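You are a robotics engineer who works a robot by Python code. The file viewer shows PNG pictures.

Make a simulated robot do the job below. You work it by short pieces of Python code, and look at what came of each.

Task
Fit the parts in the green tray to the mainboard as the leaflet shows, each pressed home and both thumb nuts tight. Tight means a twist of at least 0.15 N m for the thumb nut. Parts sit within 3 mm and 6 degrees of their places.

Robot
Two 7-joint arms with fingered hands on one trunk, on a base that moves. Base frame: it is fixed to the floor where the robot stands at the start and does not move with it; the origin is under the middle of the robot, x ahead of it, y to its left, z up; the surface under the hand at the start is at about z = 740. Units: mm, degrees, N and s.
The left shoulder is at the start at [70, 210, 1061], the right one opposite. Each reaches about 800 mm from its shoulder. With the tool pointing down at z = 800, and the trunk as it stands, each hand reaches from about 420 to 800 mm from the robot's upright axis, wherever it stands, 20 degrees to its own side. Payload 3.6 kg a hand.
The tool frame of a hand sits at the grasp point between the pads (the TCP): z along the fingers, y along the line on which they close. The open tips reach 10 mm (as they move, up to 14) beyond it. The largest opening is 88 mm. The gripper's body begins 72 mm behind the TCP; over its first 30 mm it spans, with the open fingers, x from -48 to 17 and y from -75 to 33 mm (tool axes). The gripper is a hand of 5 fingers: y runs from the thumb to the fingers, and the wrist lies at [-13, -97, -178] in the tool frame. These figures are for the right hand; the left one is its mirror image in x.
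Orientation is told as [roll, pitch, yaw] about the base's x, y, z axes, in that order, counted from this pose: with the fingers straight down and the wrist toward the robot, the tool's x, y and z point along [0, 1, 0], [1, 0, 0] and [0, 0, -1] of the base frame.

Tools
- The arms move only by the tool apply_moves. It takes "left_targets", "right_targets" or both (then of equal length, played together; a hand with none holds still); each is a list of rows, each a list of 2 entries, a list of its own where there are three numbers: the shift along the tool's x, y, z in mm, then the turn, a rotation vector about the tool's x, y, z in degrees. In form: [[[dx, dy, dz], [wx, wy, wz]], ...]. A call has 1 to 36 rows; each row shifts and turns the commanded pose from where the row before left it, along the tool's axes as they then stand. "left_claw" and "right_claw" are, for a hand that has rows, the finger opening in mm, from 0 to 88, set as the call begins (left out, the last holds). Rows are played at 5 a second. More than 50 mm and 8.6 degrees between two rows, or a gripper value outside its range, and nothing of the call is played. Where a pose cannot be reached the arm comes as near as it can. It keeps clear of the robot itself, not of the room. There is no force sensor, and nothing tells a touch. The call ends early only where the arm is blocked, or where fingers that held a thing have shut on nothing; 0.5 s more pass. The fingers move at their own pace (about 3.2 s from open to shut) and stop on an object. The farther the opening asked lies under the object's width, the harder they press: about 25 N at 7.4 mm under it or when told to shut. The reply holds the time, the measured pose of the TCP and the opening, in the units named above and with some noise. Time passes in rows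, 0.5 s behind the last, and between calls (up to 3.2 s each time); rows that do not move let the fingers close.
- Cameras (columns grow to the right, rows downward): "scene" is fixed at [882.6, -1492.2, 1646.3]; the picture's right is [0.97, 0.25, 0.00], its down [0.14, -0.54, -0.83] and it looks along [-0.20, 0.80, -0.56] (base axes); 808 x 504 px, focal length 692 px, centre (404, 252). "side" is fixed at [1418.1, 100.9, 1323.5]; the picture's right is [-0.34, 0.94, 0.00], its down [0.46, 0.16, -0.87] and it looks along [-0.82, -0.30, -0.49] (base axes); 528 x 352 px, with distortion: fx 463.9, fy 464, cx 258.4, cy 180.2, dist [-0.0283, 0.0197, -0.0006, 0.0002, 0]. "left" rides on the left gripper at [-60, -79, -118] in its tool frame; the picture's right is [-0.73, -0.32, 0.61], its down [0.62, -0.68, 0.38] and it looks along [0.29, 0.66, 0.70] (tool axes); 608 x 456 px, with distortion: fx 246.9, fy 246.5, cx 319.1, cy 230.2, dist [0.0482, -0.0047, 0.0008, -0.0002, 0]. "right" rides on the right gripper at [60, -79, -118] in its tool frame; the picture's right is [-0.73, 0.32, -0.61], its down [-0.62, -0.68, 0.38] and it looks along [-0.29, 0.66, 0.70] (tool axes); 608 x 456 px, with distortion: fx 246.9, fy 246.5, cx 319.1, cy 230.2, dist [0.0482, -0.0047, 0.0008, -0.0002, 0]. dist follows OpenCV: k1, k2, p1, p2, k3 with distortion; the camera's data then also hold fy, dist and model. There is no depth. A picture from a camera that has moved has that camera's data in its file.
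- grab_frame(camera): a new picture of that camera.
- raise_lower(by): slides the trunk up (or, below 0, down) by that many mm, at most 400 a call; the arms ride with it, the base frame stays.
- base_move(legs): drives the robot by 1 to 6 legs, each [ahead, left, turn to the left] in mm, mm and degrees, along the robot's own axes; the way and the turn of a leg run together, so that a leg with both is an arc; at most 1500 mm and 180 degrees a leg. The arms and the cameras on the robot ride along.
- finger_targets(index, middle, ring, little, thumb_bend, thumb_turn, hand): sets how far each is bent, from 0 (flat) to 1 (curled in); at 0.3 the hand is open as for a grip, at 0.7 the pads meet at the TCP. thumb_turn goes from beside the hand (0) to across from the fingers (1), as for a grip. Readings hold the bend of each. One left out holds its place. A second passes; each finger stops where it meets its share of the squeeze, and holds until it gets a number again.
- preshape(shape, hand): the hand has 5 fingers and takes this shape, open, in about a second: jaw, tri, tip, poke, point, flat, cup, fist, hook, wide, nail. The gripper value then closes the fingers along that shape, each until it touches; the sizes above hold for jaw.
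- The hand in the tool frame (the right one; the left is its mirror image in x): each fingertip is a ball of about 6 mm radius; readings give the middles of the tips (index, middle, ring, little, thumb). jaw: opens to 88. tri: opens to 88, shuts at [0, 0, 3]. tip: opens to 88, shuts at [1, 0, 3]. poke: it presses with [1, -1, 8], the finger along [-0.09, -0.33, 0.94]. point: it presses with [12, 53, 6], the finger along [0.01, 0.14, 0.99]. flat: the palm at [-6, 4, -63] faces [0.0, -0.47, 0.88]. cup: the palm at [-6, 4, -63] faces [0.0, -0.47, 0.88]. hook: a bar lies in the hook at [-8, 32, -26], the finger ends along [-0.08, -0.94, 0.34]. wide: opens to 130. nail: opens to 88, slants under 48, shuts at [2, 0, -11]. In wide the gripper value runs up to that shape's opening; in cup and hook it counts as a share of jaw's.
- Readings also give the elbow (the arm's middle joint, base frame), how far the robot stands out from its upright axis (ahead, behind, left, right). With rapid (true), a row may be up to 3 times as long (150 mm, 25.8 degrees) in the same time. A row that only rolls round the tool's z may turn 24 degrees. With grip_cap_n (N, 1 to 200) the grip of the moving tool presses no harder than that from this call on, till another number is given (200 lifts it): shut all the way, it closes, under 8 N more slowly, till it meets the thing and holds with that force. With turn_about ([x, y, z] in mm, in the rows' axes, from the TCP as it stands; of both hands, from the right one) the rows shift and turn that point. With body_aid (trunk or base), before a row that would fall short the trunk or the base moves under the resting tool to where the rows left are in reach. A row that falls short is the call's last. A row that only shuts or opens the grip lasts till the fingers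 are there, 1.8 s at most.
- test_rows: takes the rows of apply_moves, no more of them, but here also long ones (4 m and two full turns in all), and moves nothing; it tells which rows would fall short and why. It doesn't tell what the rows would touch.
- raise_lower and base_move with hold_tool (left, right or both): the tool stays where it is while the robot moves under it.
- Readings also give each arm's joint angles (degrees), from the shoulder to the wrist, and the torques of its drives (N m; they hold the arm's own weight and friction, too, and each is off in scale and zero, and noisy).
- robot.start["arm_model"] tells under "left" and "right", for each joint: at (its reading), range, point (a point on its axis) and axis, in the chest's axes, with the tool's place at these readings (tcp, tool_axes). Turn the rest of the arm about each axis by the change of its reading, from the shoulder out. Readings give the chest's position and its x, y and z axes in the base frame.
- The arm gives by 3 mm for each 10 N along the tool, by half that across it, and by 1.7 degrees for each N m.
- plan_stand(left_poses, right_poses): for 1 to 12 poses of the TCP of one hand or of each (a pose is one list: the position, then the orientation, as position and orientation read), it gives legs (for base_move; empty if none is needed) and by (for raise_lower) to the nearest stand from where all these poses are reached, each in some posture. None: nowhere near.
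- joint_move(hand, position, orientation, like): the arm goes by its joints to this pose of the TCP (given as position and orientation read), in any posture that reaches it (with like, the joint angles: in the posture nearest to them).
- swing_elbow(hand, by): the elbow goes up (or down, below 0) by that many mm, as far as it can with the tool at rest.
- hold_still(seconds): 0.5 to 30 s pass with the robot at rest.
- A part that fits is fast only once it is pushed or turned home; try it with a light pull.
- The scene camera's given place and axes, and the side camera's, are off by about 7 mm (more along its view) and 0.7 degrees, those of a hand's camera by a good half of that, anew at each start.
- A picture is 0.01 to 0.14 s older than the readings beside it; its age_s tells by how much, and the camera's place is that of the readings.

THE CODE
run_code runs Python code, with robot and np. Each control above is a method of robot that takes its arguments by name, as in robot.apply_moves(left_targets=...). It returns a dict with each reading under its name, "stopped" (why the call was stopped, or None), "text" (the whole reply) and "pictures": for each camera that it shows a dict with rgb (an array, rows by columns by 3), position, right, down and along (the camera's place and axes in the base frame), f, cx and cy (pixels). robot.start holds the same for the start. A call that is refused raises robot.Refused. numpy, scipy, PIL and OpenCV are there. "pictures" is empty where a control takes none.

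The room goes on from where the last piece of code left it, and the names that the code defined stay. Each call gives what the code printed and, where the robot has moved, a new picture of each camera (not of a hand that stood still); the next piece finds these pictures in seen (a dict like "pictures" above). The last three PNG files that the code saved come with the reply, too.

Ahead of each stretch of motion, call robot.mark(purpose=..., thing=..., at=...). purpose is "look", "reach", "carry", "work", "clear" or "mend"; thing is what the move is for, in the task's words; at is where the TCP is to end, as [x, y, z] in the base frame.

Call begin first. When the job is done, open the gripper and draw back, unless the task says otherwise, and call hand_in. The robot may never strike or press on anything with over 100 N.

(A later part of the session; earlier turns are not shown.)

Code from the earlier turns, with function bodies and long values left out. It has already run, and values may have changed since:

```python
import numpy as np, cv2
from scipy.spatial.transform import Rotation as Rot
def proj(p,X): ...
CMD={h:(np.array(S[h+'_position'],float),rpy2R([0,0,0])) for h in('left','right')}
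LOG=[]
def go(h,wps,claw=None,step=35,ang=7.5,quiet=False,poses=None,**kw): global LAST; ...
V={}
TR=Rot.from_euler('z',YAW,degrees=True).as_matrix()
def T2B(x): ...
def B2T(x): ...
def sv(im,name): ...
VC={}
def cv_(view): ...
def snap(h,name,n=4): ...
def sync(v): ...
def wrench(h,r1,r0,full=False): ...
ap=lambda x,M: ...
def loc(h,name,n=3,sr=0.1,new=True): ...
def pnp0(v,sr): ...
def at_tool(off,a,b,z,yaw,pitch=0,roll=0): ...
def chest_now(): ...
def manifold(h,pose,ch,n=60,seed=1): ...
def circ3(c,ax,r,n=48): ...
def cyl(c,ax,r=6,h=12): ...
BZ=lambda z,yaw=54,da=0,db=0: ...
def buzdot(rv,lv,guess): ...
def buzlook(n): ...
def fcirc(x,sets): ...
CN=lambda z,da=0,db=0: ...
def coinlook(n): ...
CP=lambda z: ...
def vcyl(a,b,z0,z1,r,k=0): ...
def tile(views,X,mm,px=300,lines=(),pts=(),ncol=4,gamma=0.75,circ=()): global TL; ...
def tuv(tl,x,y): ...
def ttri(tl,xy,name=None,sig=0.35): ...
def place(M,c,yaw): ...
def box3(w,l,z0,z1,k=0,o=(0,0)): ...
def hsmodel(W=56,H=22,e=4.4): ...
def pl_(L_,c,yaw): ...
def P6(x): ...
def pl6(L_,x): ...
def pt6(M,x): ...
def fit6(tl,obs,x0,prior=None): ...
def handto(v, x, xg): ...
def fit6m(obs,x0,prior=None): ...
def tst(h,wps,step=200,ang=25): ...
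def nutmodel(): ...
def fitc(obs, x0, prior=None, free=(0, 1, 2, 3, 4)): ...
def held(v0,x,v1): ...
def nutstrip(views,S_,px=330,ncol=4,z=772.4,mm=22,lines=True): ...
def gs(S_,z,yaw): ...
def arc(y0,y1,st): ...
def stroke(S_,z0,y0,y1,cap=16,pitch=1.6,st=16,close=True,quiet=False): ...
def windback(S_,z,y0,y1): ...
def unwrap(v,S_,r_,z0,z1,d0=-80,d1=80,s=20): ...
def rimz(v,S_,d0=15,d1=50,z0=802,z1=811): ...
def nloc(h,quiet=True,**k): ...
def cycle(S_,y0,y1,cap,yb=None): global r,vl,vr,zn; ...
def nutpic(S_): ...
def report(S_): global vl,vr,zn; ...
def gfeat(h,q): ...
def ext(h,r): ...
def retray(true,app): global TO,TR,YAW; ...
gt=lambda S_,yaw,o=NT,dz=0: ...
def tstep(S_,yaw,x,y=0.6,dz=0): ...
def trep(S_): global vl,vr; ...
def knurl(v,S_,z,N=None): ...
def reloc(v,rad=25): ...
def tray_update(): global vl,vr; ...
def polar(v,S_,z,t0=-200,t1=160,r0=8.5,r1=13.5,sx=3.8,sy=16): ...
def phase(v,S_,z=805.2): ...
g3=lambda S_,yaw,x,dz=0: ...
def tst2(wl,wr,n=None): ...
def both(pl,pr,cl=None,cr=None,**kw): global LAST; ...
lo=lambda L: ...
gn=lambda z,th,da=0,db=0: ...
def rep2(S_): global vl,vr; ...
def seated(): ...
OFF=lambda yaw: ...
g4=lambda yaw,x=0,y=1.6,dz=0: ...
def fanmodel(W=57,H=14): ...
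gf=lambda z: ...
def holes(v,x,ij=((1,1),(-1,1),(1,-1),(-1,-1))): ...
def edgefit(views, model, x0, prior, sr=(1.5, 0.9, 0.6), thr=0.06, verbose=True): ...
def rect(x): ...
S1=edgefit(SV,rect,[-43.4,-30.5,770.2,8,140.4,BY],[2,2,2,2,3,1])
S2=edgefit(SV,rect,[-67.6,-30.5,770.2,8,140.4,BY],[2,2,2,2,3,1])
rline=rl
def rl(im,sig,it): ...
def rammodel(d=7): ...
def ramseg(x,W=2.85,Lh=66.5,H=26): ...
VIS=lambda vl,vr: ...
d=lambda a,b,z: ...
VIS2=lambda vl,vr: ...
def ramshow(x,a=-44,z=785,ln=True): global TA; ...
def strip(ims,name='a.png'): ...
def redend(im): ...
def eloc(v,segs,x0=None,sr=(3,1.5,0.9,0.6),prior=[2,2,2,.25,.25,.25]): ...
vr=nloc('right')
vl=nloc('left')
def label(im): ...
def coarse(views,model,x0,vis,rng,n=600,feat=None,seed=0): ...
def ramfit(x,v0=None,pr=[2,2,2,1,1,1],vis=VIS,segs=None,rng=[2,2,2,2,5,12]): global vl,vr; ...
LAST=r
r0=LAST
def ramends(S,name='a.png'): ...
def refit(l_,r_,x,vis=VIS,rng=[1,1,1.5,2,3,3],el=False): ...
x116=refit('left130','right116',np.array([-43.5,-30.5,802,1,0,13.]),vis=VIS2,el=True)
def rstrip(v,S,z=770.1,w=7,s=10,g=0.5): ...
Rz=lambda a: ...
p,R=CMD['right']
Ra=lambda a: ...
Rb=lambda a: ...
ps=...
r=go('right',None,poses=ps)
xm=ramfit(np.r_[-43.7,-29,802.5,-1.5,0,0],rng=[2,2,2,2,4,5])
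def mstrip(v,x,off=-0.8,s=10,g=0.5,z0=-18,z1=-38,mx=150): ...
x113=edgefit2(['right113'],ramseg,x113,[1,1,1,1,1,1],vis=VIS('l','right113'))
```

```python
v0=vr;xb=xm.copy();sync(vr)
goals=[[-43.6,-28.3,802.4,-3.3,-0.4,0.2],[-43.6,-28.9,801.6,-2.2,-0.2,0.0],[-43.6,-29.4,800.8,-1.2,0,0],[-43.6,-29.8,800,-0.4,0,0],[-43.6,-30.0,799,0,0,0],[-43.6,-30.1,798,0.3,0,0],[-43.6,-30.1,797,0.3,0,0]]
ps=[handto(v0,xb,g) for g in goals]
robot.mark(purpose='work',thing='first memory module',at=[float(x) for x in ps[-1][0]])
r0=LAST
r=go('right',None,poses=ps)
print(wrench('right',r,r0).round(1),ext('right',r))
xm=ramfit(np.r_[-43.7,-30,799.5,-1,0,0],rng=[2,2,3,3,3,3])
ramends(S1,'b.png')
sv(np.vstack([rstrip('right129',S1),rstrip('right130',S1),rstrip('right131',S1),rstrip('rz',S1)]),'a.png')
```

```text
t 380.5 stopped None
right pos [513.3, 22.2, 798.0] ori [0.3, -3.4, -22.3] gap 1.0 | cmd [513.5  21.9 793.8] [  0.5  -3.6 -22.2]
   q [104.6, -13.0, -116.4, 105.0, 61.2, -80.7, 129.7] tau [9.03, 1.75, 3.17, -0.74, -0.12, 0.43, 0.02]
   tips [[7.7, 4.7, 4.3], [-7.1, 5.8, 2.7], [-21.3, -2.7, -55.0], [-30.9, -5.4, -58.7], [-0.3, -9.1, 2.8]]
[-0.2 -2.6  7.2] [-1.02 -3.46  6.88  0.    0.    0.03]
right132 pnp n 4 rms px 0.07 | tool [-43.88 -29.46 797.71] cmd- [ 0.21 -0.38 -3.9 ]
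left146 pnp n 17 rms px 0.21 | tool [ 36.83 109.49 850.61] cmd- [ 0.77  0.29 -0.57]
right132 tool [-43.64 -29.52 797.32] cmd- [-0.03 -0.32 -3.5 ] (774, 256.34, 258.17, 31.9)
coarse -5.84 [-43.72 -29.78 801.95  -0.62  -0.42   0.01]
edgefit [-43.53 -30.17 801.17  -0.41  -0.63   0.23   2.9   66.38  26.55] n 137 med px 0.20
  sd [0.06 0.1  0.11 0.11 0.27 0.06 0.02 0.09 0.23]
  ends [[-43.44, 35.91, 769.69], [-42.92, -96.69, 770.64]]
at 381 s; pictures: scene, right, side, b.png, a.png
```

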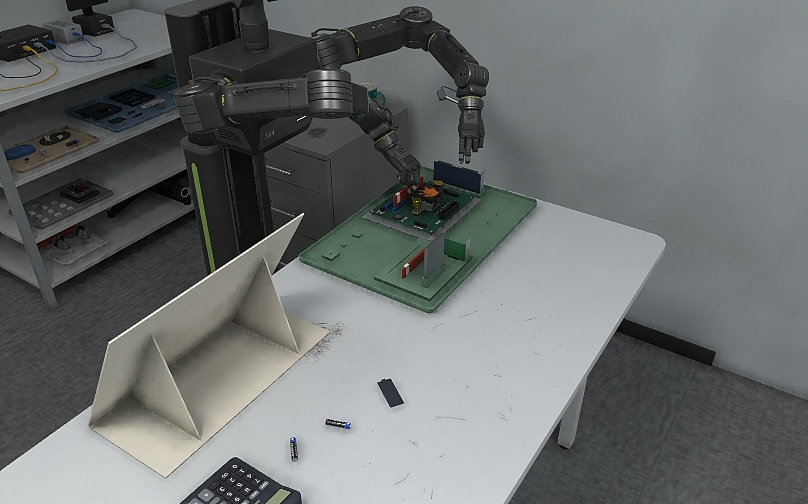

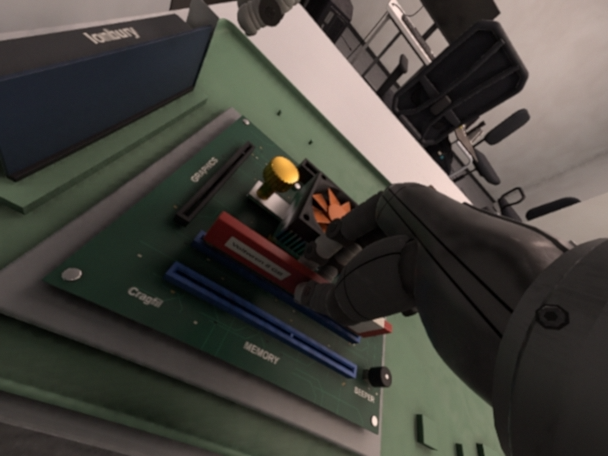

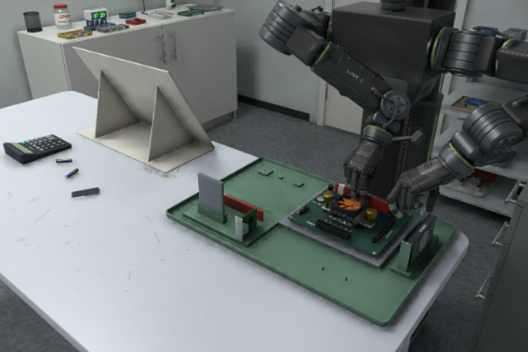

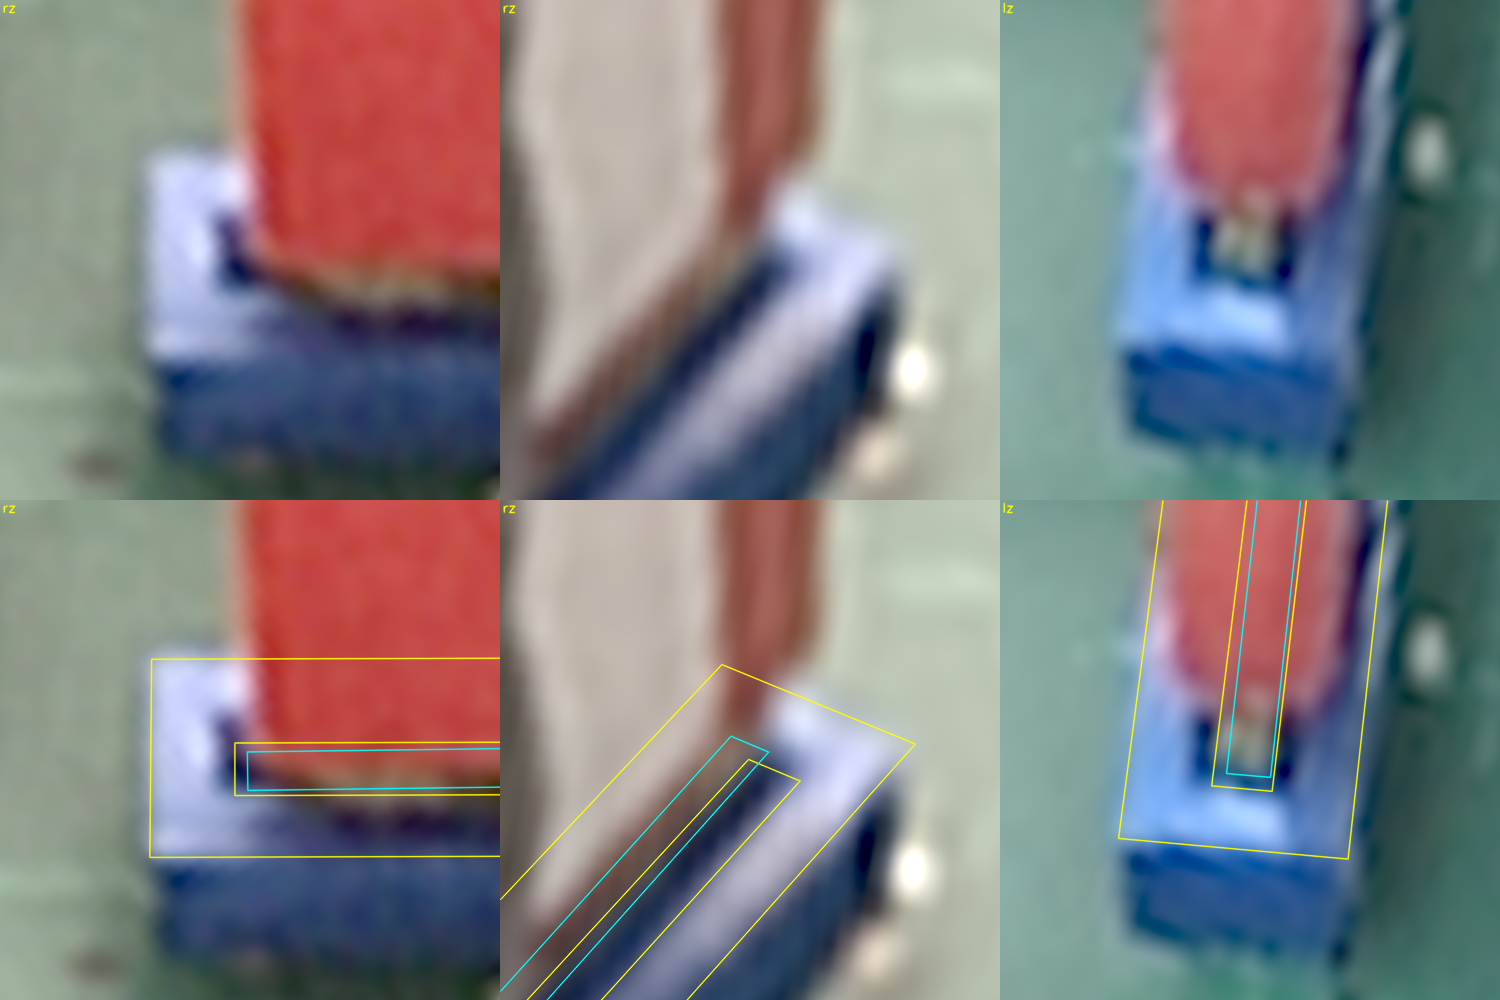

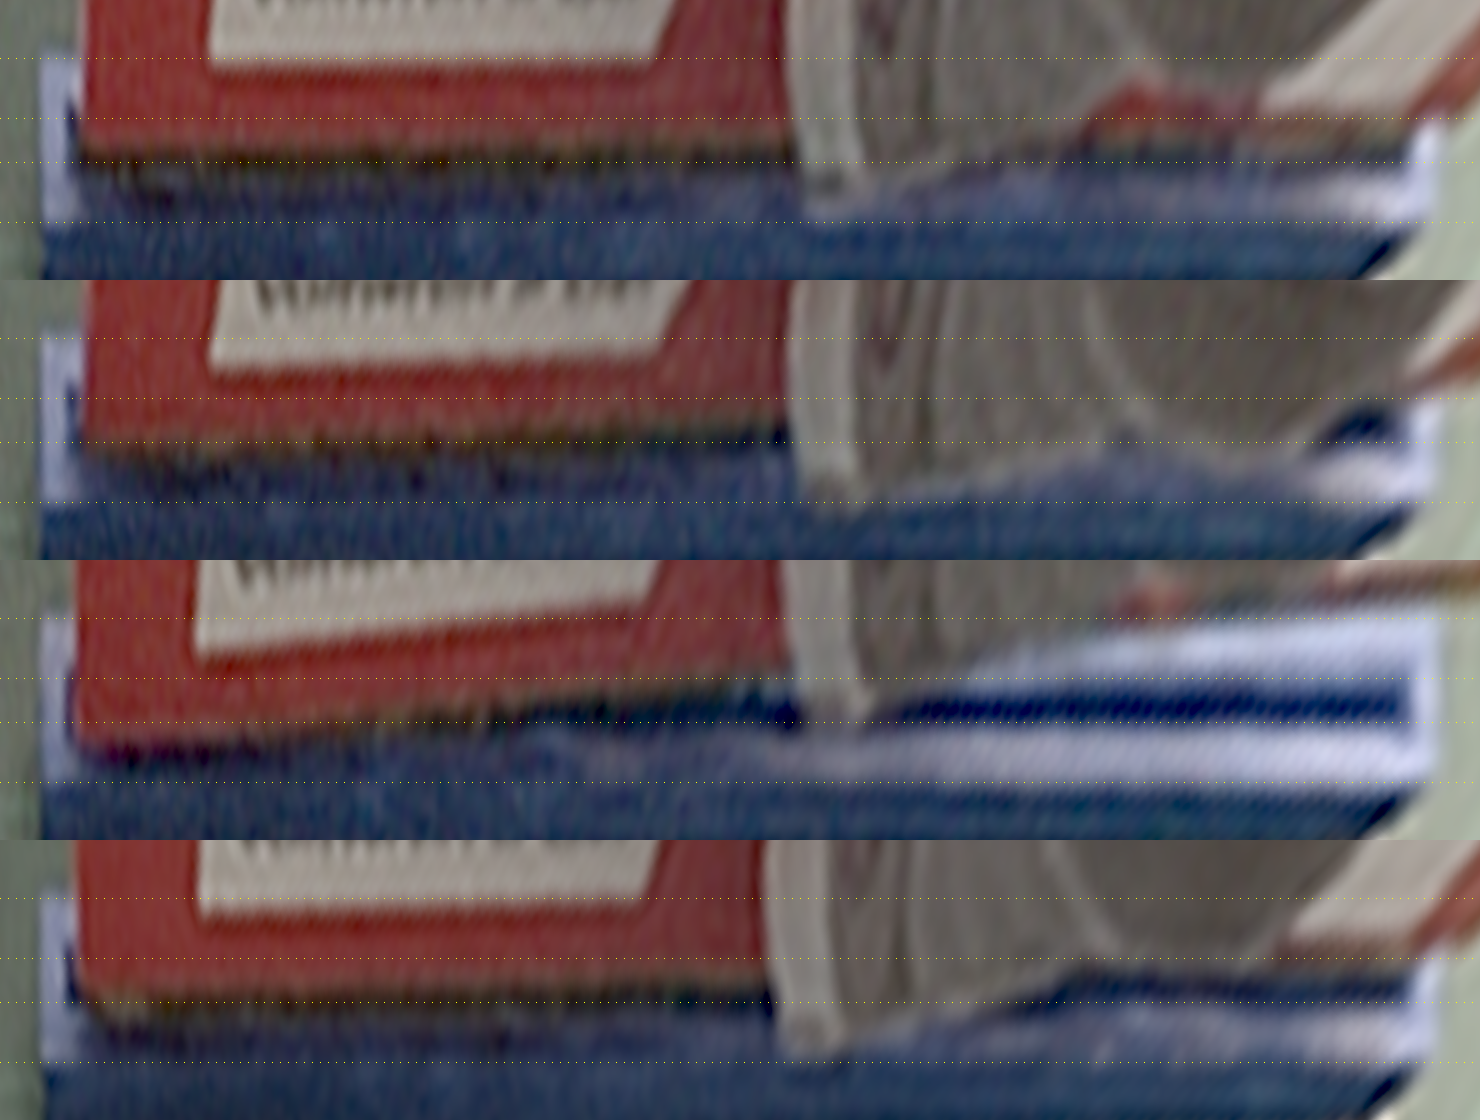

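```python
im=tile(['left54','left84','left90','left92','left110','left104','right110','right101'],[50.3,-120.6,769.5],6,px=380,ncol=4,pts=[T2B([50.3,-120.63,z]) for z in(770,769,768)]);sv(im,'a.png');tk=TL
im=tile(['left128','left110','left84','right115','right121','right132','left90','right76','right101','left116','left46','right25'],[S2[0],-41.4,769.5],7,px=380,ncol=4,pts=[T2B([S2[0]-0.04,-41.4,z]) for z in(770,769,768)]);sv(im,'b.png');tk2=TL
for i,l in enumerate(LOG[-70:]):
    if l[0] in('right','left'):
        h=l[0];rr=l[2];print(i,h,rr['t'],B2T(l[1][0]).round(1),round(rr[h+'_position'][2],1),ext(h,rr)[:3],rr[h+'_finger_gap'])
```

```text
0 left 227.5 [ 13.3  21.6 796.9] 803.5 [ 0.07  1.84 16.54] 20.2
1 left 228.9 [ 13.9  25.  802.9] 805.2 [-0.78 -1.41  2.81] 19.8
2 left 229.8 [ 14.6  26.1 802.9] 803.3 [2.19 1.9  3.84] 17.0
3 left 231.4 [ 13.2  21.7 803.4] 801.9 [-0.09  0.46  0.22] 29.8
4 left 233.1 [ 13.2  21.7 803.4] 802.2 [-3.75  1.14  0.94] 14.6
5 left 234.3 [ 13.9  24.8 802.4] 803.8 [-4.25 -0.44  1.48] 14.6
6 left 235.1 [ 14.5  25.5 802.4] 803.9 [-5.76 -0.01  0.34] 14.3
7 left 235.7 [ 12.5  23.5 799.9] 803.3 [-1.43  4.51  6.64] 14.7
8 left 236.4 [ 12.4  23.3 798.4] 800.9 [-2.11  5.21  9.91] 14.6
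9 left 237.9 [ 13.7  22.4 829.9] 831.1 [ 0.45 -0.23  0.17] 40.6
11 left 244.0 [164.8   3.7 772. ] 772.0 [ 0.04  0.13 -1.07] 16.3
12 left 247.8 [ 12.7 -83.9 812.7] 812.3 [ 0.8   0.36 -0.2 ] 17.6
13 left 248.9 [ 12.6 -83.4 809.6] 811.1 [0.41 0.11 0.24] 15.8
14 left 252.1 [ 13.4 -82.4 803.1] 805.0 [-2.24  0.58  4.52] 16.1
15 left 254.4 [ 15.1 -83.7 803.6] 805.1 [-0.47 -2.07  0.4 ] 16.0
16 left 258.7 [ 12.7 -84.  805.3] 805.4 [ 0.74  0.2  -0.41] 29.9
17 left 262.6 [ 15.2 -83.4 804.3] 804.7 [-1.1  -0.02 -3.36] 16.0
18 left 267.1 [ 12.7 -84.  804.9] 805.9 [ 0.6  -0.25  0.1 ] 29.3
19 left 271.0 [ 15.2 -83.4 803.8] 804.7 [-1.4  -0.24 -1.5 ] 15.1
20 left 275.6 [ 12.7 -84.  804.4] 804.2 [ 0.72 -0.08  0.86] 29.3
21 left 279.6 [ 15.2 -83.4 803.3] 804.2 [ 0.97 -2.84 -1.89] 15.2
22 left 284.2 [ 12.7 -84.  803.9] 805.9 [ 0.53 -0.42  0.76] 31.2
23 left 288.2 [ 15.2 -83.4 802.9] 805.5 [ 1.3  -4.66 -1.89] 16.3
24 left 292.9 [ 12.7 -84.  803.5] 805.5 [ 0.92  0.04 -0.02] 30.8
25 left 297.1 [ 15.  -83.8 802.4] 803.4 [-0.51 -2.4  -0.73] 15.7
26 left 301.7 [ 12.7 -84.  803.3] 806.0 [ 0.71 -0.12 -0.44] 28.4
27 left 304.9 [ 14.1 -82.4 801.1] 804.7 [ 1.7  -1.29  3.02] 15.0
28 left 305.9 [ 14.6 -82.7 800.9] 804.5 [ 1.88 -1.95  2.48] 15.5
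29 left 306.9 [ 14.9 -83.1 800.9] 804.3 [ 1.17 -2.05  1.36] 16.2
30 left 307.9 [ 15.  -83.8 800.9] 805.2 [ 0.24 -3.7   0.94] 14.7
31 left 312.2 [ 12.5 -83.6 802.1] 805.0 [0.36 0.16 0.25] 30.7
32 left 313.6 [ 12.2 -83.7 803.2] 802.8 [-0.71 -0.15  0.03] 15.2
33 left 314.7 [ 12.1 -83.4 799.7] 801.8 [-1.73  0.95  6.54] 12.0
34 left 315.4 [ 12.1 -83.3 798.2] 801.9 [-1.4   0.64 11.16] 13.5
35 left 316.3 [ 12.1 -83.1 798.2] 801.0 [-1.31  3.72  9.84] 14.0
36 left 317.0 [ 12.1 -82.9 798.2] 800.9 [-2.63  5.26  9.44] 14.0
37 left 317.7 [ 12.1 -81.9 798.2] 800.7 [-1.19  4.72 10.94] 14.0
38 left 318.5 [ 12.3 -80.9 798.2] 800.8 [-0.98  3.57  7.73] 13.9
39 left 319.2 [ 12.6 -80.8 798.2] 800.9 [-1.51  2.87  6.55] 13.4
40 left 319.9 [ 12.7 -81.6 798.7] 800.8 [-3.02  4.49  7.7 ] 13.3
41 left 320.9 [ 12.8 -81.3 800.2] 800.3 [-1.03  0.94  1.75] 29.9
43 right 327.6 [ -37.5 -185.6  754.8] 754.5 [ 0.38 -0.63 -0.76] 69.4
44 right 329.2 [ -37.5 -185.6  754. ] 755.4 [ 0.42 -0.67 -0.79] 51.5
45 right 332.8 [ 14.  -17.6 814.3] 815.4 [-0.86 -1.52  0.57] 51.4
46 right 333.5 [ 12.4 -18.5 811.1] 811.0 [-1.22 -1.11  0.56] 51.4
47 right 335.1 [ 12.4 -18.5 802.4] 803.9 [ 0.08 -1.35  1.9 ] 48.2
48 right 336.3 [ 12.4 -18.5 794.6] 800.8 [ 1.51 -0.11 14.41] 47.8
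49 right 337.2 [ 12.4 -18.5 805.4] 803.3 [ 2.67 -0.23 -5.53] 48.0
50 right 338.8 [ 12.4 -18.5 832.1] 831.5 [-0.1  -0.39 -0.88] 66.6
51 right 342.2 [  82.9 -246.   793. ] 795.2 [-1.18 -1.11  0.89] 16.6
52 right 343.5 [  82.9 -246.   774.8] 773.5 [-0.78 -0.89 -0.12] 16.6
53 right 345.2 [  82.9 -246.   774.8] 773.4 [ 0.92  0.11 -1.56] 0.2
54 right 346.3 [  82.9 -246.   790. ] 789.0 [ 1.23  0.33 -2.54] 0.2
55 right 350.7 [-43.5 -30.3 804. ] 803.9 [ 0.12 -1.2   0.4 ] 0.2
56 right 351.7 [-44.8 -28.1 801.6] 800.6 [-0.25 -1.29  0.51] 0.2
57 right 353.5 [-44.5 -28.1 793.6] 798.5 [-0.58 -1.29 12.71] 0.2
58 right 354.9 [-44.5 -28.1 802.1] 801.3 [ 0.52 -0.55 -1.52] 0.2
59 right 356.2 [-44.3 -28.5 801.3] 801.9 [ 0.34 -0.9  -0.47] 0.2
60 right 362.4 [-44.3 -29.8 800.9] 801.3 [-1.07 -1.11 -0.77] 0.2
61 right 363.3 [-44.3 -29.8 800.9] 800.2 [ 0.53 -0.64 -1.18] 0.4
62 right 366.7 [-44.3 -29.8 800.9] 800.3 [ 0.39 -0.82 -0.62] 1.0
63 right 370.8 [-43.5 -29.3 800.7] 802.5 [-0.25 -1.11  0.2 ] 0.2
64 right 374.0 [-43.8 -29.5 794.2] 798.3 [ 0.06 -1.1   6.96] 0.3
65 right 375.5 [-43.8 -28.8 791.2] 797.1 [-0.34 -3.06 12.14] 0.9
66 right 376.2 [-44.3 -28.8 799. ] 797.9 [ 1.27 -3.67 -3.44] 0.9
67 right 377.4 [-44.3 -28.8 795.2] 797.2 [-0.42 -3.2   4.74] 1.0
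68 right 378.9 [-43.5 -27.6 800.4] 799.9 [ 0.08 -1.02 -1.53] 1.0
69 right 380.5 [-43.7 -29.8 793.8] 798.0 [-1.02 -3.46  6.88] 1.0
at 381 s; pictures: a.png, b.png
```

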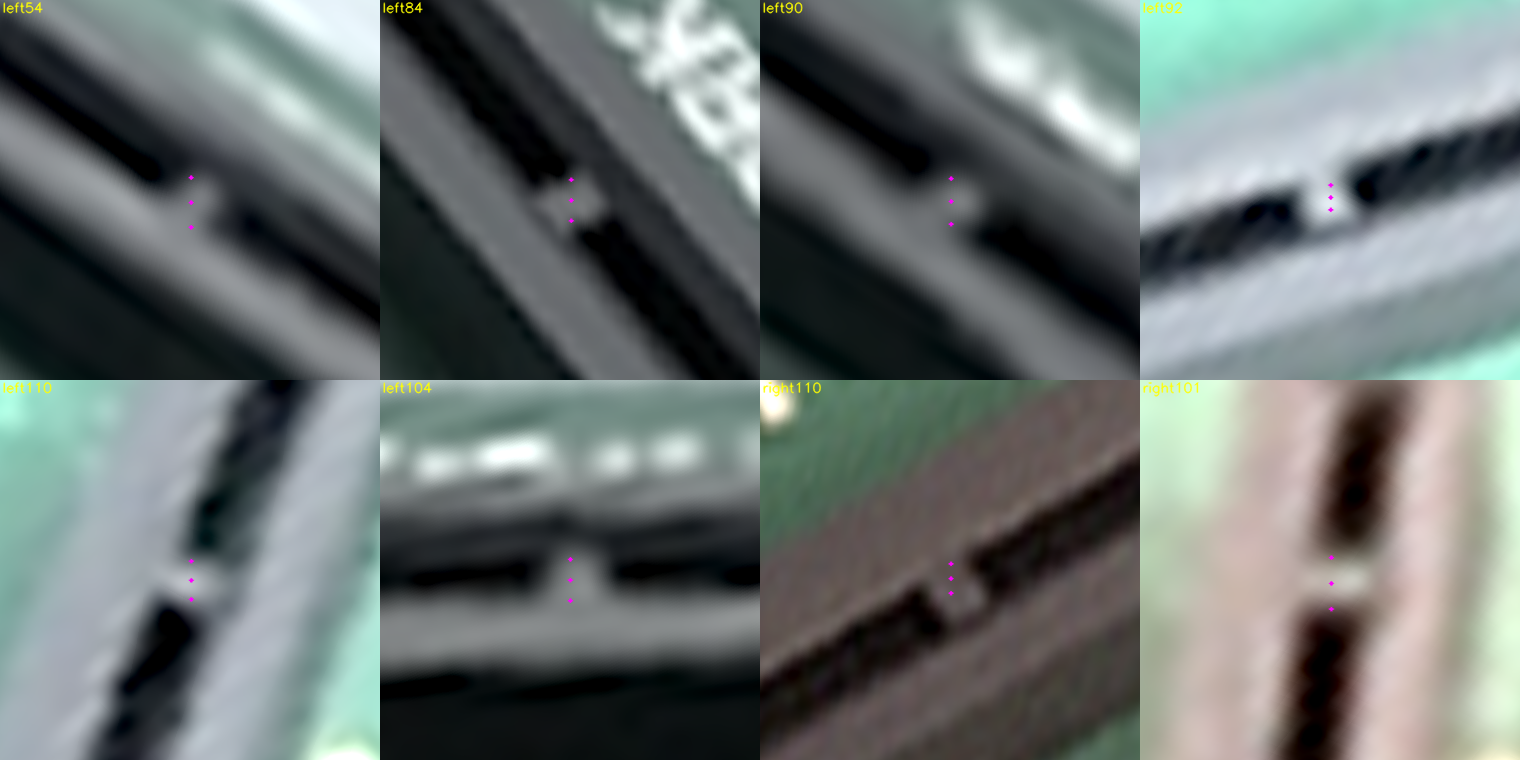

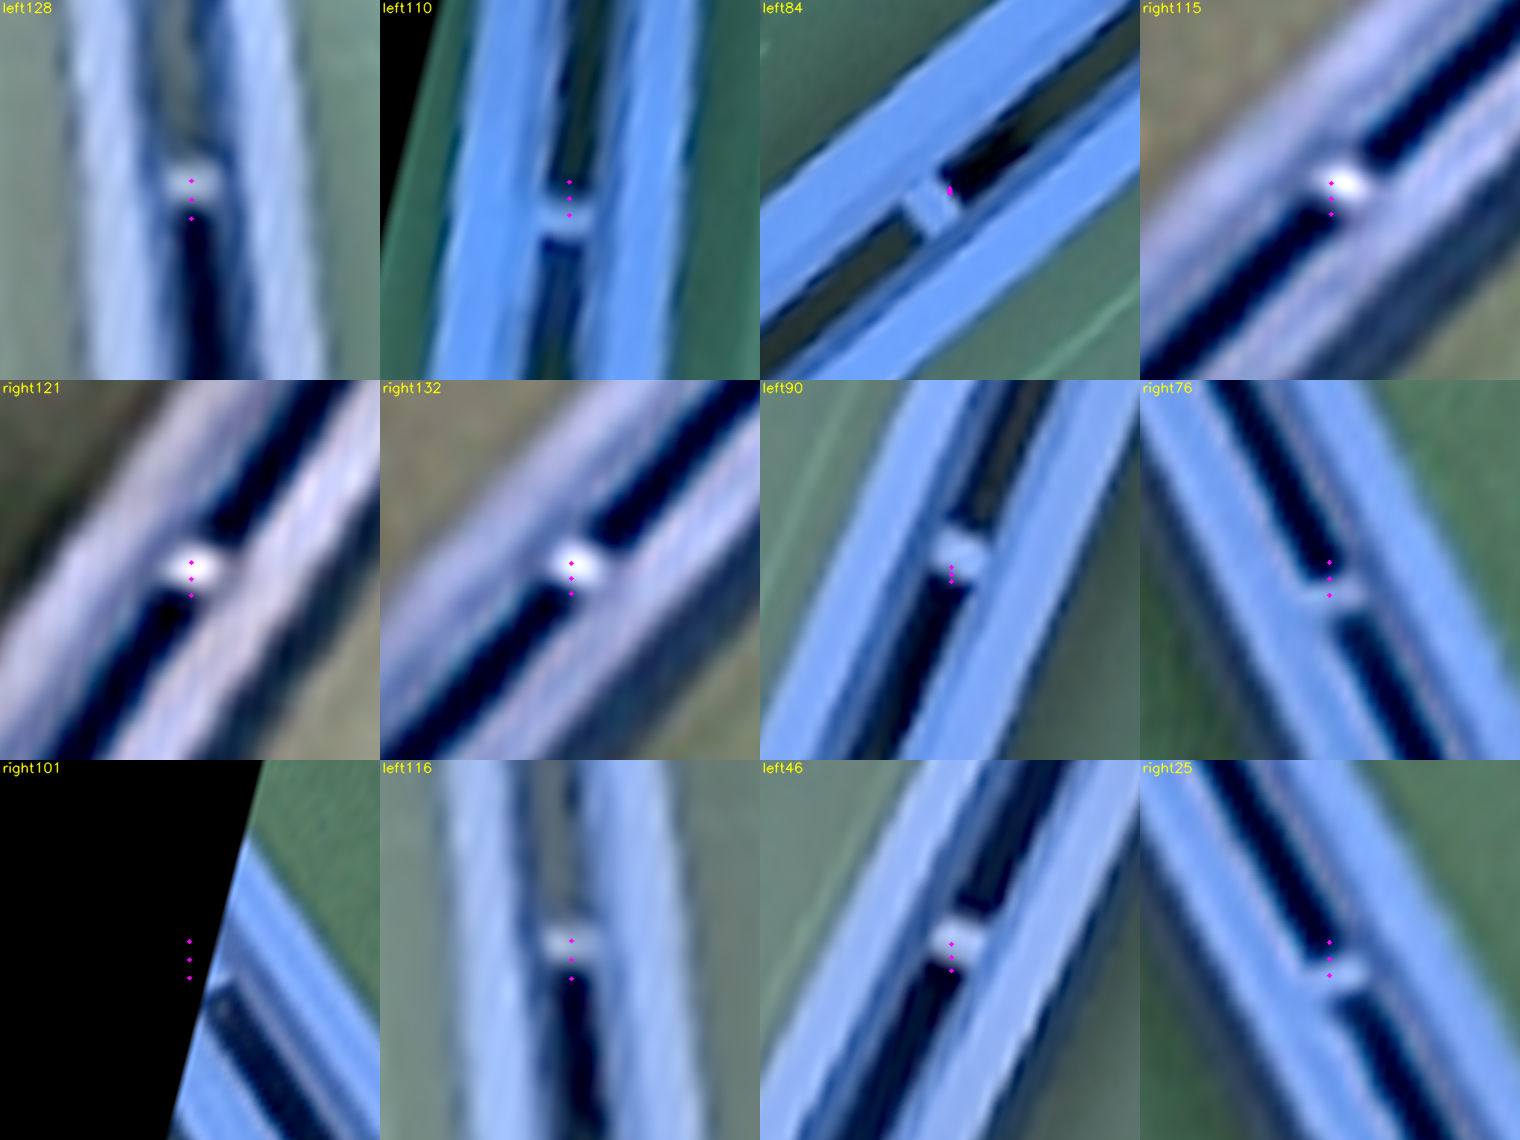

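```python
print(B2T(cv_(vl)['position']).round(1),B2T(cv_(vr)['position']).round(1))
def topedges(v,S,z,roll):
    c=cv_(v);out=[]
    for b0,b1 in[(63,50),(50,35),(35,20),(-18,-32),(-32,-44)]:
        bb,aa=np.meshgrid(np.linspace(b0,b1,25),np.arange(-7,7,0.05));X=pt6(np.c_[aa.ravel(),bb.ravel(),0*aa.ravel()],[S[0],S[1],z,roll,0,S[5]]);uv=proj(c,T2B(X)).reshape(*aa.shape,2).astype(np.float32)
        pr=cv2.remap(V[v]['rgbf'].astype(np.float32),uv[...,0],uv[...,1],cv2.INTER_CUBIC).mean(1)[:,0];g=np.convolve(np.gradient(pr),np.ones(9)/9,'same');a_=aa[:,0]
        out.append((float(a_[g.argmin()].round(2)),float(a_[40:140][g[40:140].argmax()].round(2))))
    return out
for v,z,ro in[('left129',804.1,0.1),('left141',801.6,.25),('left142',801.2,.4),('left143',801,.35),('left144',801.5,-1),('left145',803.2,-4.5),('left146',801.2,-.4),('lz',801.2,-.4)]:print(v,topedges(v,S1,z,ro))
sv(np.vstack([rstrip('lz',S1,801.2,g=0.8),rstrip('left144',S1,801.5,g=0.8),rstrip('left142',S1,801.2,g=0.8),rstrip('lz',S2,g=0.8)]),'a.png')
```

```text
[-55.  151.7 967.5] [-125.    36.6  912.4]
left129 [(2.9, -4.4), (2.95, -4.4), (1.9, -4.45), (1.9, -2.65), (1.65, -2.8)]
left141 [(2.1, -4.6), (2.2, -4.7), (-5.45, -4.6), (1.5, -3.1), (1.45, -3.2)]
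left142 [(2.75, -4.5), (2.05, -4.45), (1.95, -4.4), (2.15, -2.35), (2.15, -2.4)]
left143 [(2.0, -4.55), (1.95, -4.55), (1.25, -4.55), (1.35, -3.25), (1.45, -3.25)]
left144 [(1.3, -4.65), (1.1, -4.8), (1.9, -4.35), (0.5, -4.0), (0.75, -4.0)]
left145 [(2.45, -4.35), (2.55, -4.3), (1.65, -4.3), (1.95, -2.6), (2.0, -2.55)]
left146 [(2.6, -4.4), (2.7, -4.35), (1.8, -4.35), (1.9, -2.6), (1.9, -2.65)]
lz [(2.6, -4.4), (2.7, -4.35), (1.8, -4.35), (1.9, -2.6), (1.9, -2.65)]
at 381 s; pictures: a.png
```

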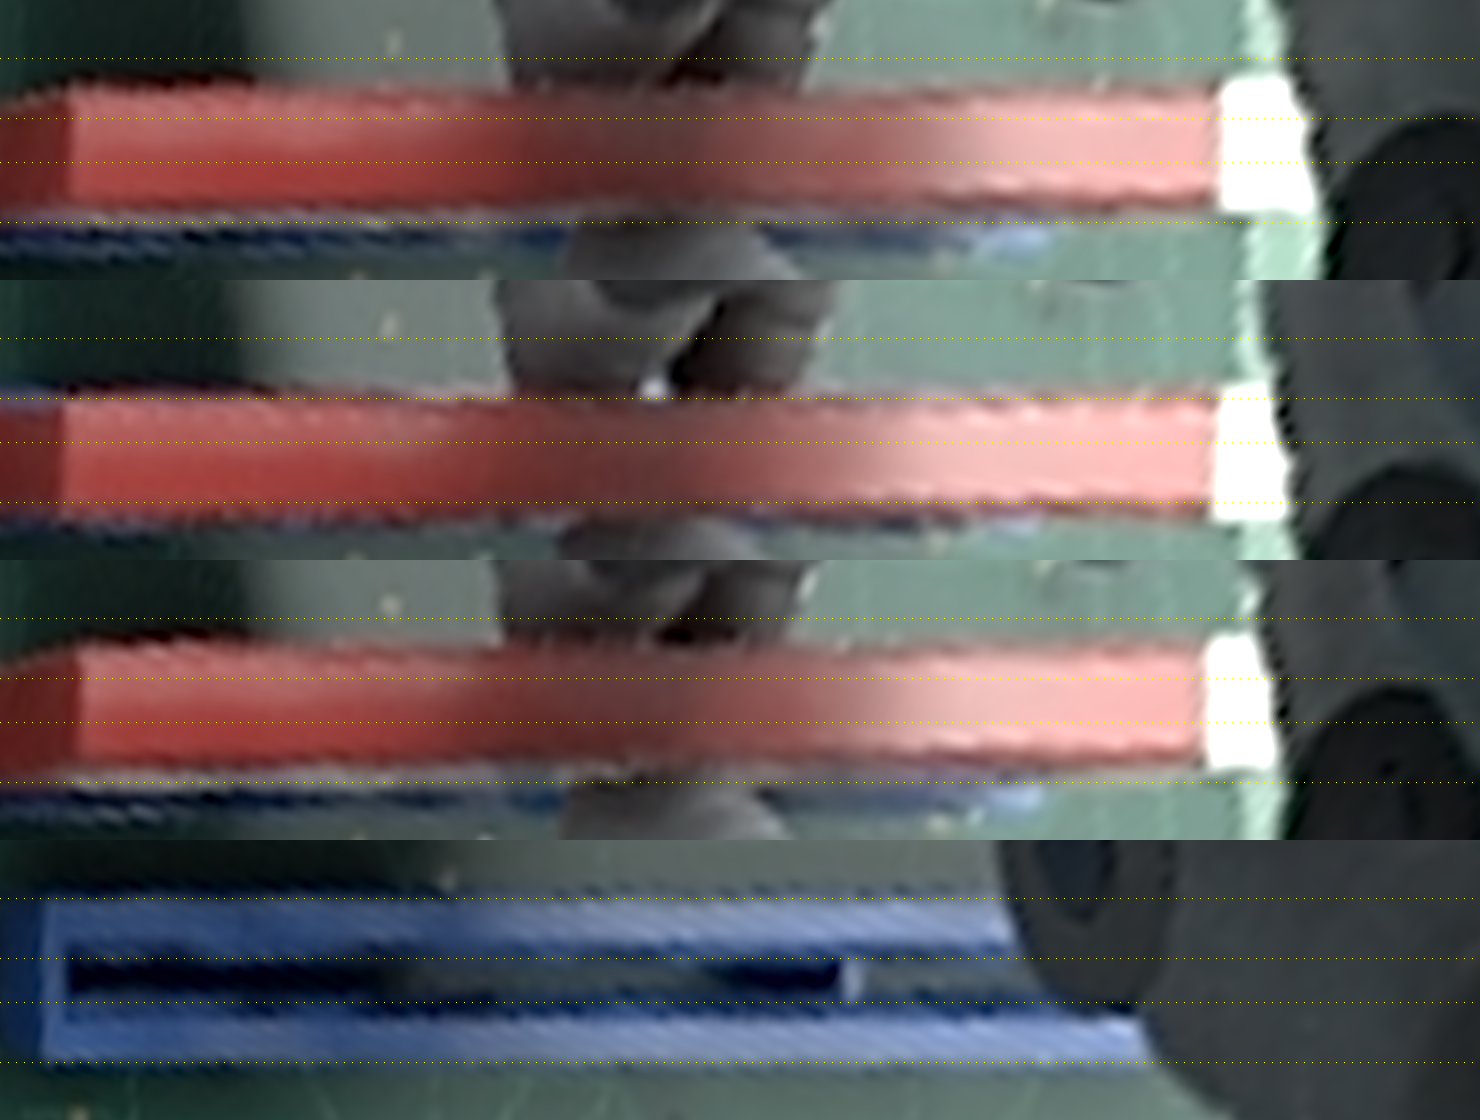

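```python
FR=np.array([13.7,-30.8,804.5,57,57,-0.25])
sv(tile(['lz','rz'],[-30,-32,805],42,px=750,ncol=2,gamma=0.55,lines=[rline(FR,2)]),'a.png');TA=TL
snap('side','sd',8);snap('scene','sc',8)
for a_,b_ in(('sd','side0'),('sc','scene0')):print(VC.get(b_),V[a_]['position'],V[b_]['position'])
sv(tile(['sd','sc'],[-30,-32,805],70,px=750,ncol=2,gamma=0.6,lines=[rline(FR,2)]),'b.png')
```

```text
None [1418.1  100.9 1323.5] [1411.98  107.92 1323.5 ]
None [  882.6 -1492.2  1646.3] [  887.2  -1488.74  1646.3 ]
at 381 s; pictures: a.png, b.png
```

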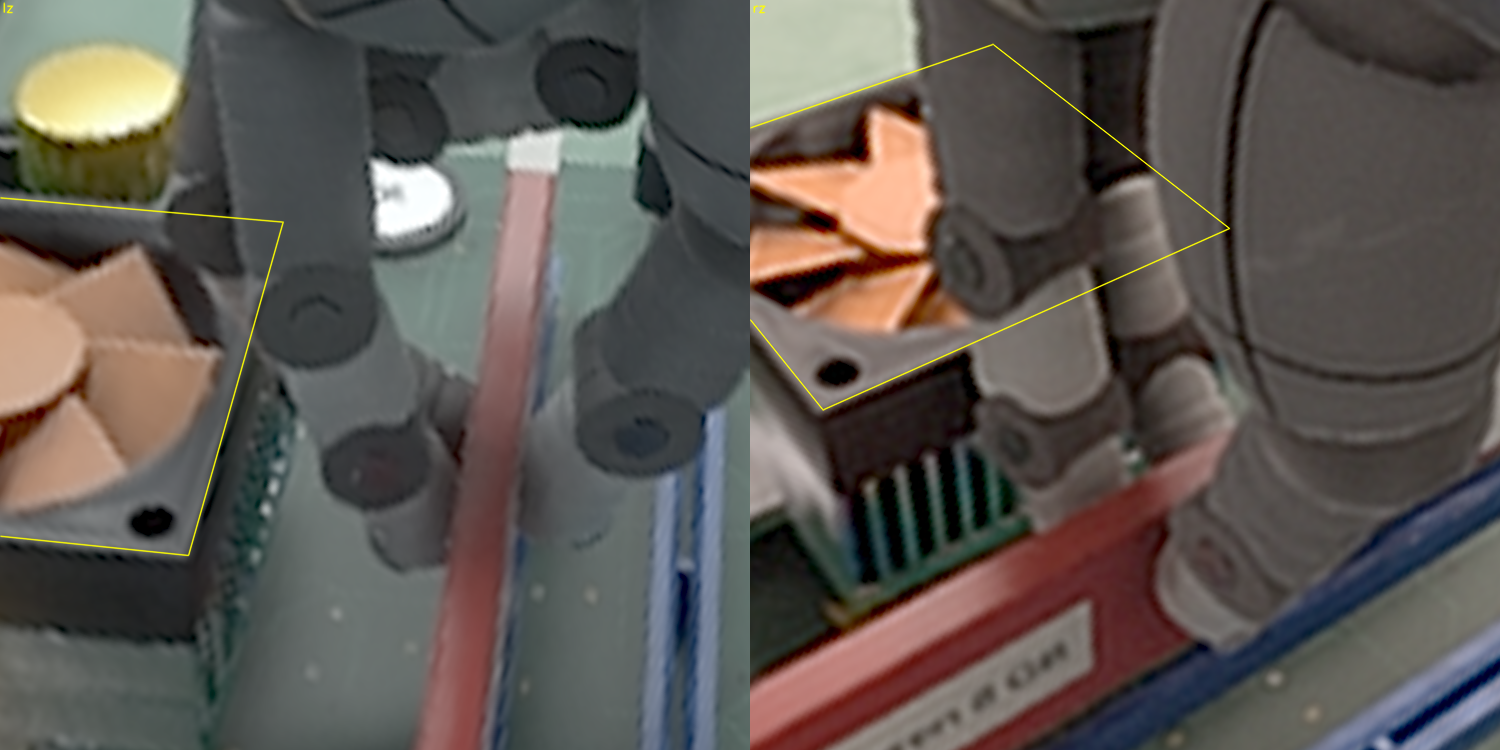

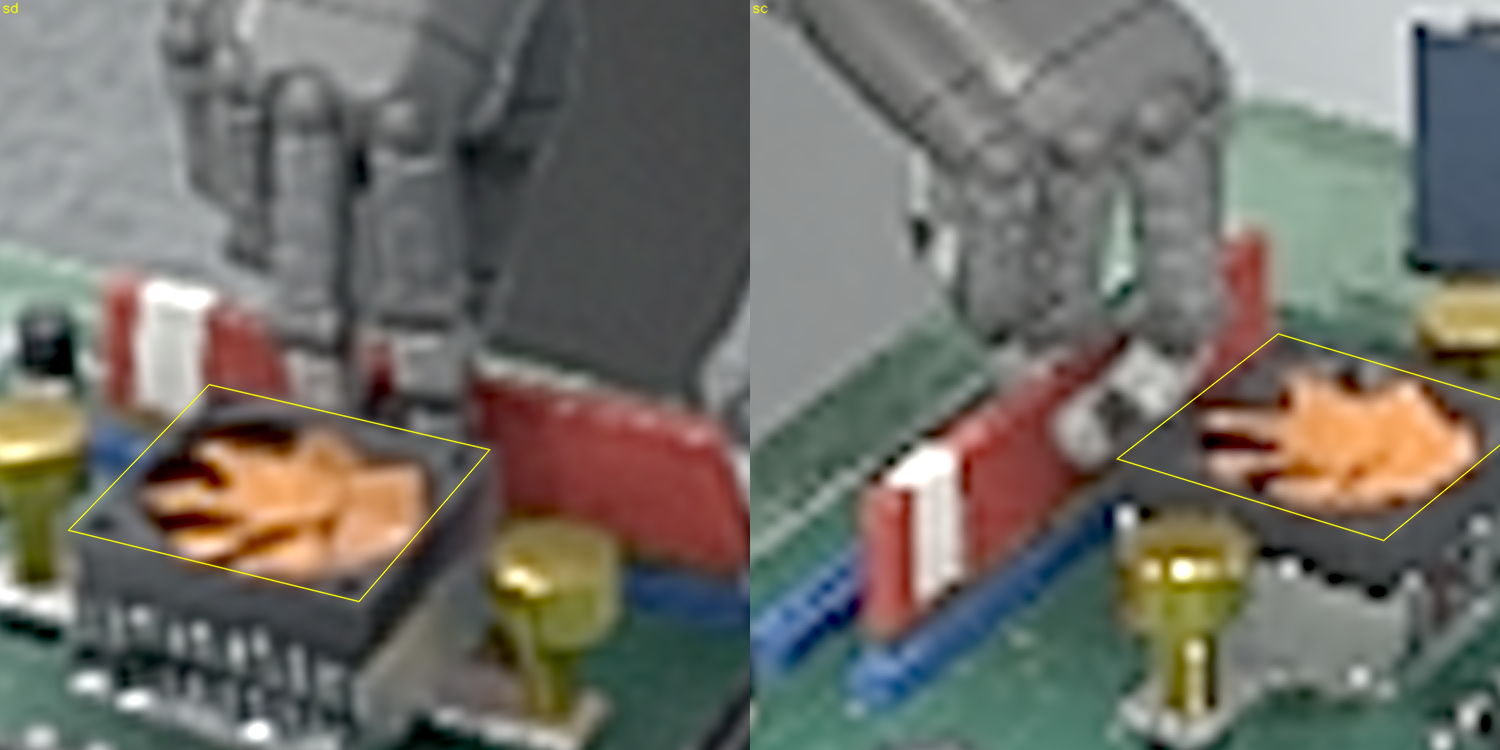

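```python
ttri(TA,[(316,316),(960,268)]);ttri(TA,[(377,468),(1014,442)]);ttri(TA,[(640,435),(1215,570)])
def onplane(tl,xy,ax,val):
    v,c,uv=tuv(tl,*xy);P=B2T(c['position']);px=tl['px'];_,_,o,e1,e2=tl['t'][int(xy[1]//px)*tl['ncol']+int(xy[0]//px)];Q=B2T(o+e1*(xy[0]%px)+e2*(xy[1]%px));return (P+(Q-P)*(val-P[ax])/(Q[ax]-P[ax])).round(1)
for b in(-36,-39,-42):print(b,[onplane(TA,xy,1,b).tolist() for xy in[(168,222),(198,272),(215,295),(245,340)]])
```

```text
None [-26.57 -14.73 826.69] [[0.5, 0.6], [1.0, -0.2]]
None [-32.46 -15.81 806.09] [[0.1, 0.1], [0.2, -0.1]]
None [-59.99 -20.9  809.1 ] [[0.6, 0.5], [1.0, -0.3]]
-36 [[-6.6, -36.0, 821.1], [-9.5, -36.0, 814.4], [-11.3, -36.0, 811.3], [-14.5, -36.0, 805.0]]
-39 [[-5.8, -39.0, 818.7], [-8.8, -39.0, 811.9], [-10.6, -39.0, 808.8], [-13.8, -39.0, 802.4]]
-42 [[-5.0, -42.0, 816.4], [-8.1, -42.0, 809.5], [-9.9, -42.0, 806.3], [-13.2, -42.0, 799.8]]
at 381 s; pictures: none, as the robot has not moved
```

```python
for i,l in enumerate(LOG[:-70]):
    if l[0] in('right','left'):
        h=l[0];rr=l[2]
        if rr['t']<175:
            try:print(i,h,rr['t'],B2T(l[1][0]).round(1),round(rr[h+'_position'][2],1),ext(h,rr)[:3],rr[h+'_finger_gap'])
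            except Exception as e:print(i,e)
```

```text
0 right 3.5 [ -47.8 -784.1 1107. ] 1107.8 [ 0.39  0.37 -0.45] 87.8
2 left 12.3 [195.3 133.6 745. ] 745.0 [ 1.32 -0.22 -1.75] 48.6
3 left 13.2 [195.6 133.  737.2] 742.6 [-0.65 -0.43  7.07] 48.4
4 left 14.3 [191.3 132.7 743. ] 743.1 [ 0.65 -0.22 -1.89] 41.1
5 left 15.0 [191.3 132.7 737. ] 738.7 [-2.13  0.67  3.22] 41.6
6 left 16.7 [191.3 132.7 737. ] 738.7 [0.33 0.35 1.82] 31.7
7 left 17.9 [191.3 132.7 757. ] 760.0 [-0.09 -0.2  -1.04] 31.0
8 left 19.4 [ 20.6 -30.1 783. ] 818.0 [ 1.07 -0.42 -1.05] 16.8
9 left 21.7 [193.8 103.9 750. ] 749.2 [-1.59  0.01  0.16] 27.3
10 left 22.8 [192.4 105.7 739.2] 742.1 [-1.43 -0.02  4.11] 27.6
11 left 23.6 [191.4 105.7 744.5] 744.7 [ 0.56 -0.3  -1.8 ] 30.6
12 left 25.0 [191.4 105.7 738.8] 740.2 [ 0.45 -0.25  1.27] 31.9
13 left 26.4 [191.4 105.7 738.8] 740.1 [ 0.56 -0.07  1.22] 29.9
14 left 28.0 [191.4 105.7 741.2] 741.4 [ 2.06 -0.73 -3.47] 29.0
15 left 28.9 [191.4 105.7 747. ] 748.1 [ 0.23 -0.08 -1.51] 16.5
16 left 33.1 [190.  103.7 747. ] 747.1 [-0.32 -0.05 -0.75] 28.7
17 left 34.3 [189.8 103.6 739.3] 740.9 [-0.8   0.61  1.59] 28.8
18 left 35.5 [189.8 103.6 738.8] 740.4 [1.11 0.21 1.36] 25.9
19 left 37.5 [189.8 103.6 749. ] 749.8 [ 1.57 -0.84 -2.85] 24.1
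20 left 39.9 [189.8 103.6 749. ] 750.0 [-0.07  0.17 -0.85] 23.0
21 left 44.1 [ 17.1 -31.  776. ] 777.6 [-1.35  0.87  1.33] 23.0
22 left 45.6 [ 17.2 -31.  769.8] 770.5 [-0.83  0.12  0.18] 23.0
23 left 46.7 [ 17.2 -31.  765.1] 765.6 [-0.15  1.03  1.86] 23.4
24 left 47.6 [ 17.2 -31.  759.6] 763.6 [-0.29  1.37 11.55] 24.8
25 left 48.6 [ 17.2 -31.  765.4] 765.5 [ 0.8  -0.45 -1.37] 23.7
26 left 49.1 [ 17.2 -31.  766.7] 766.1 [-0.39  0.48  0.18] 23.6
27 left 50.4 [ 17.2 -30.9 753.7] 761.0 [-2.26  3.94 20.04] 26.6
28 left 51.4 [ 17.2 -30.9 766. ] 763.6 [ 0.98 -0.46 -1.81] 24.3
29 left 51.7 [ 17.2 -30.9 766.7] 763.9 [ 0.11  0.12 -0.2 ] 24.3
30 left 53.4 [ 16.8 -31.4 768.1] 768.1 [-0.71  0.05  0.16] 29.7
31 left 55.4 [ 35.8  10.3 835. ] 836.3 [0.11 0.19 1.02] 29.7
32 right 58.9 [ -70.6 -318.2  781. ] 779.6 [-0.67 -1.34  0.32] 26.3
33 right 60.0 [ -69.9 -319.8  759.8] 760.5 [-0.23 -0.27  1.9 ] 26.6
34 right 63.3 [ -69.9 -319.8  760.5] 761.1 [ 1.88 -2.86 -1.31] 7.1
35 right 65.0 [ -69.9 -319.8  779.5] 779.4 [ 0.6   0.72 -1.84] 5.4
36 right 66.8 [ -57.9 -121.6  789.2] 795.6 [ 0.43 -0.26 -1.25] 5.3
37 right 68.7 [ -62.4 -319.   860. ] 860.6 [ 1.46  1.37 -3.18] 6.0
38 right 75.8 [ -56.6 -121.4  787.2] 788.8 [ 0.49  0.77 -1.42] 3.1
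39 right 77.2 [ -57.6 -121.5  780.4] 781.2 [ 0.52 -2.45  2.45] 3.1
40 right 78.1 [ -57.4 -122.   776.9] 779.3 [ 1.85 -0.55  5.11] 4.6
41 right 78.7 [ -57.4 -122.   774.1] 778.4 [ 0.23 -1.89  9.87] 5.1
42 right 79.5 [ -57.4 -122.   781.4] 779.2 [ 1.97  1.26 -1.9 ] 4.7
43 right 80.4 [ -57.4 -122.   782.9] 780.9 [ 3.17 -2.3  -5.76] 3.1
44 right 82.5 [ -57.4 -122.   810.1] 809.2 [ 0.42  0.53 -1.29] 28.2
45 right 90.4 [  14.1 -273.1  748. ] 748.9 [-0.95 -1.04  0.7 ] 27.1
46 right 91.8 [  14.1 -273.   739.3] 738.2 [-0.99 -0.48  0.73] 27.4
47 right 92.4 [  14.1 -273.   738.3] 738.4 [0.34 0.59 3.09] 26.4
48 right 93.8 [  14.1 -273.   738.3] 738.3 [-0.38 -0.23  3.01] 15.2
49 right 95.4 [  14.1 -273.   754. ] 753.3 [ 1.13  1.02 -2.26] 14.3
50 right 97.9 [ -12.4 -122.1  766.7] 765.9 [ 0.2  -0.38 -0.57] 14.3
51 right 99.0 [ -11.3 -121.7  762.3] 763.3 [-1.48 -0.8   0.42] 14.3
52 right 100.1 [ -11.1 -122.   759.6] 762.4 [-1.47  0.66  5.4 ] 15.0
53 right 100.7 [ -11.1 -122.1  761.3] 762.7 [-0.17  3.17  0.86] 14.7
54 right 101.7 [ -11.1 -122.1  761.3] 762.8 [-0.51 -0.48  1.44] 20.7
55 right 102.7 [ -11.1 -122.1  768. ] 766.8 [ 0.36  0.17 -1.14] 20.3
56 right 104.0 [ -11.7 -119.6  768.5] 767.4 [ 0.12 -0.16 -0.85] 0.0
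57 right 105.6 [ -11.7 -119.6  758.5] 762.0 [-1.8  -1.06  6.24] 0.0
58 right 106.4 [ -11.7 -119.6  754.5] 761.6 [-2.36 -4.33 17.22] 0.0
59 right 108.0 [ -23.5 -196.3  825. ] 824.9 [-0.41 -0.06  0.08] 40.2
60 left 111.5 [168.4 -88.2 761.5] 761.7 [-0.75  0.23 -0.3 ] 70.2
61 left 113.2 [168.4 -88.2 759. ] 759.3 [-0.06  0.57  1.09] 51.7
62 left 116.3 [ 19.2 -30.1 800. ] 800.1 [-0.96  0.47  0.86] 49.8
63 left 118.3 [ 18.  -30.1 788.5] 789.4 [-0.77  0.62  0.4 ] 51.9
64 left 119.9 [ 18.  -30.1 780. ] 785.2 [-0.54  2.23 10.44] 51.1
65 left 121.5 [ 18.  -30.1 815. ] 815.0 [-0.19 -0.17  0.18] 65.0
66 left 124.3 [174.3  52.6 772.5] 772.0 [-1.59  0.18  0.81] 36.3
67 left 126.1 [175.3  51.7 772.5] 772.3 [ 0.76  0.11 -1.25] 15.6
68 left 129.0 [ 19.4  21.  814. ] 813.4 [ 0.38  0.26 -0.34] 16.4
69 left 130.2 [ 19.   19.4 809.7] 809.4 [ 0.71  0.43 -1.11] 17.6
70 left 131.9 [ 19.1  19.6 804.5] 805.7 [-1.58  0.34  1.58] 16.5
71 left 135.1 [ 17.7  23.  802.6] 804.0 [-1.98  1.45  6.73] 15.9
72 left 139.0 [ 22.5  22.3 802.6] 804.2 [2.72 0.18 4.53] 15.9
73 left 143.4 [ 19.3  20.9 805.1] 804.8 [ 0.65 -0.24 -0.32] 29.7
74 left 147.8 [ 21.9  21.5 803.5] 804.0 [-0.41 -0.9   2.06] 17.0
75 left 152.0 [ 19.2  21.  804.8] 804.1 [ 0.15  0.2  -0.52] 30.3
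76 left 156.1 [ 21.7  21.2 803.7] 804.0 [-1.18 -3.11 -0.83] 14.0
77 left 160.3 [ 19.2  21.  804.4] 804.1 [ 0.58  0.41 -0.28] 30.4
78 left 164.4 [ 21.7  21.2 803.4] 803.7 [-0.15  0.35 -3.25] 16.8
79 left 168.7 [ 19.2  21.  804.1] 803.9 [ 0.83 -0.12 -0.53] 30.5
80 left 172.9 [ 21.6  21.2 803. ] 803.1 [-0.71 -0.52 -1.32] 16.0
at 381 s; pictures: none, as the robot has not moved
```

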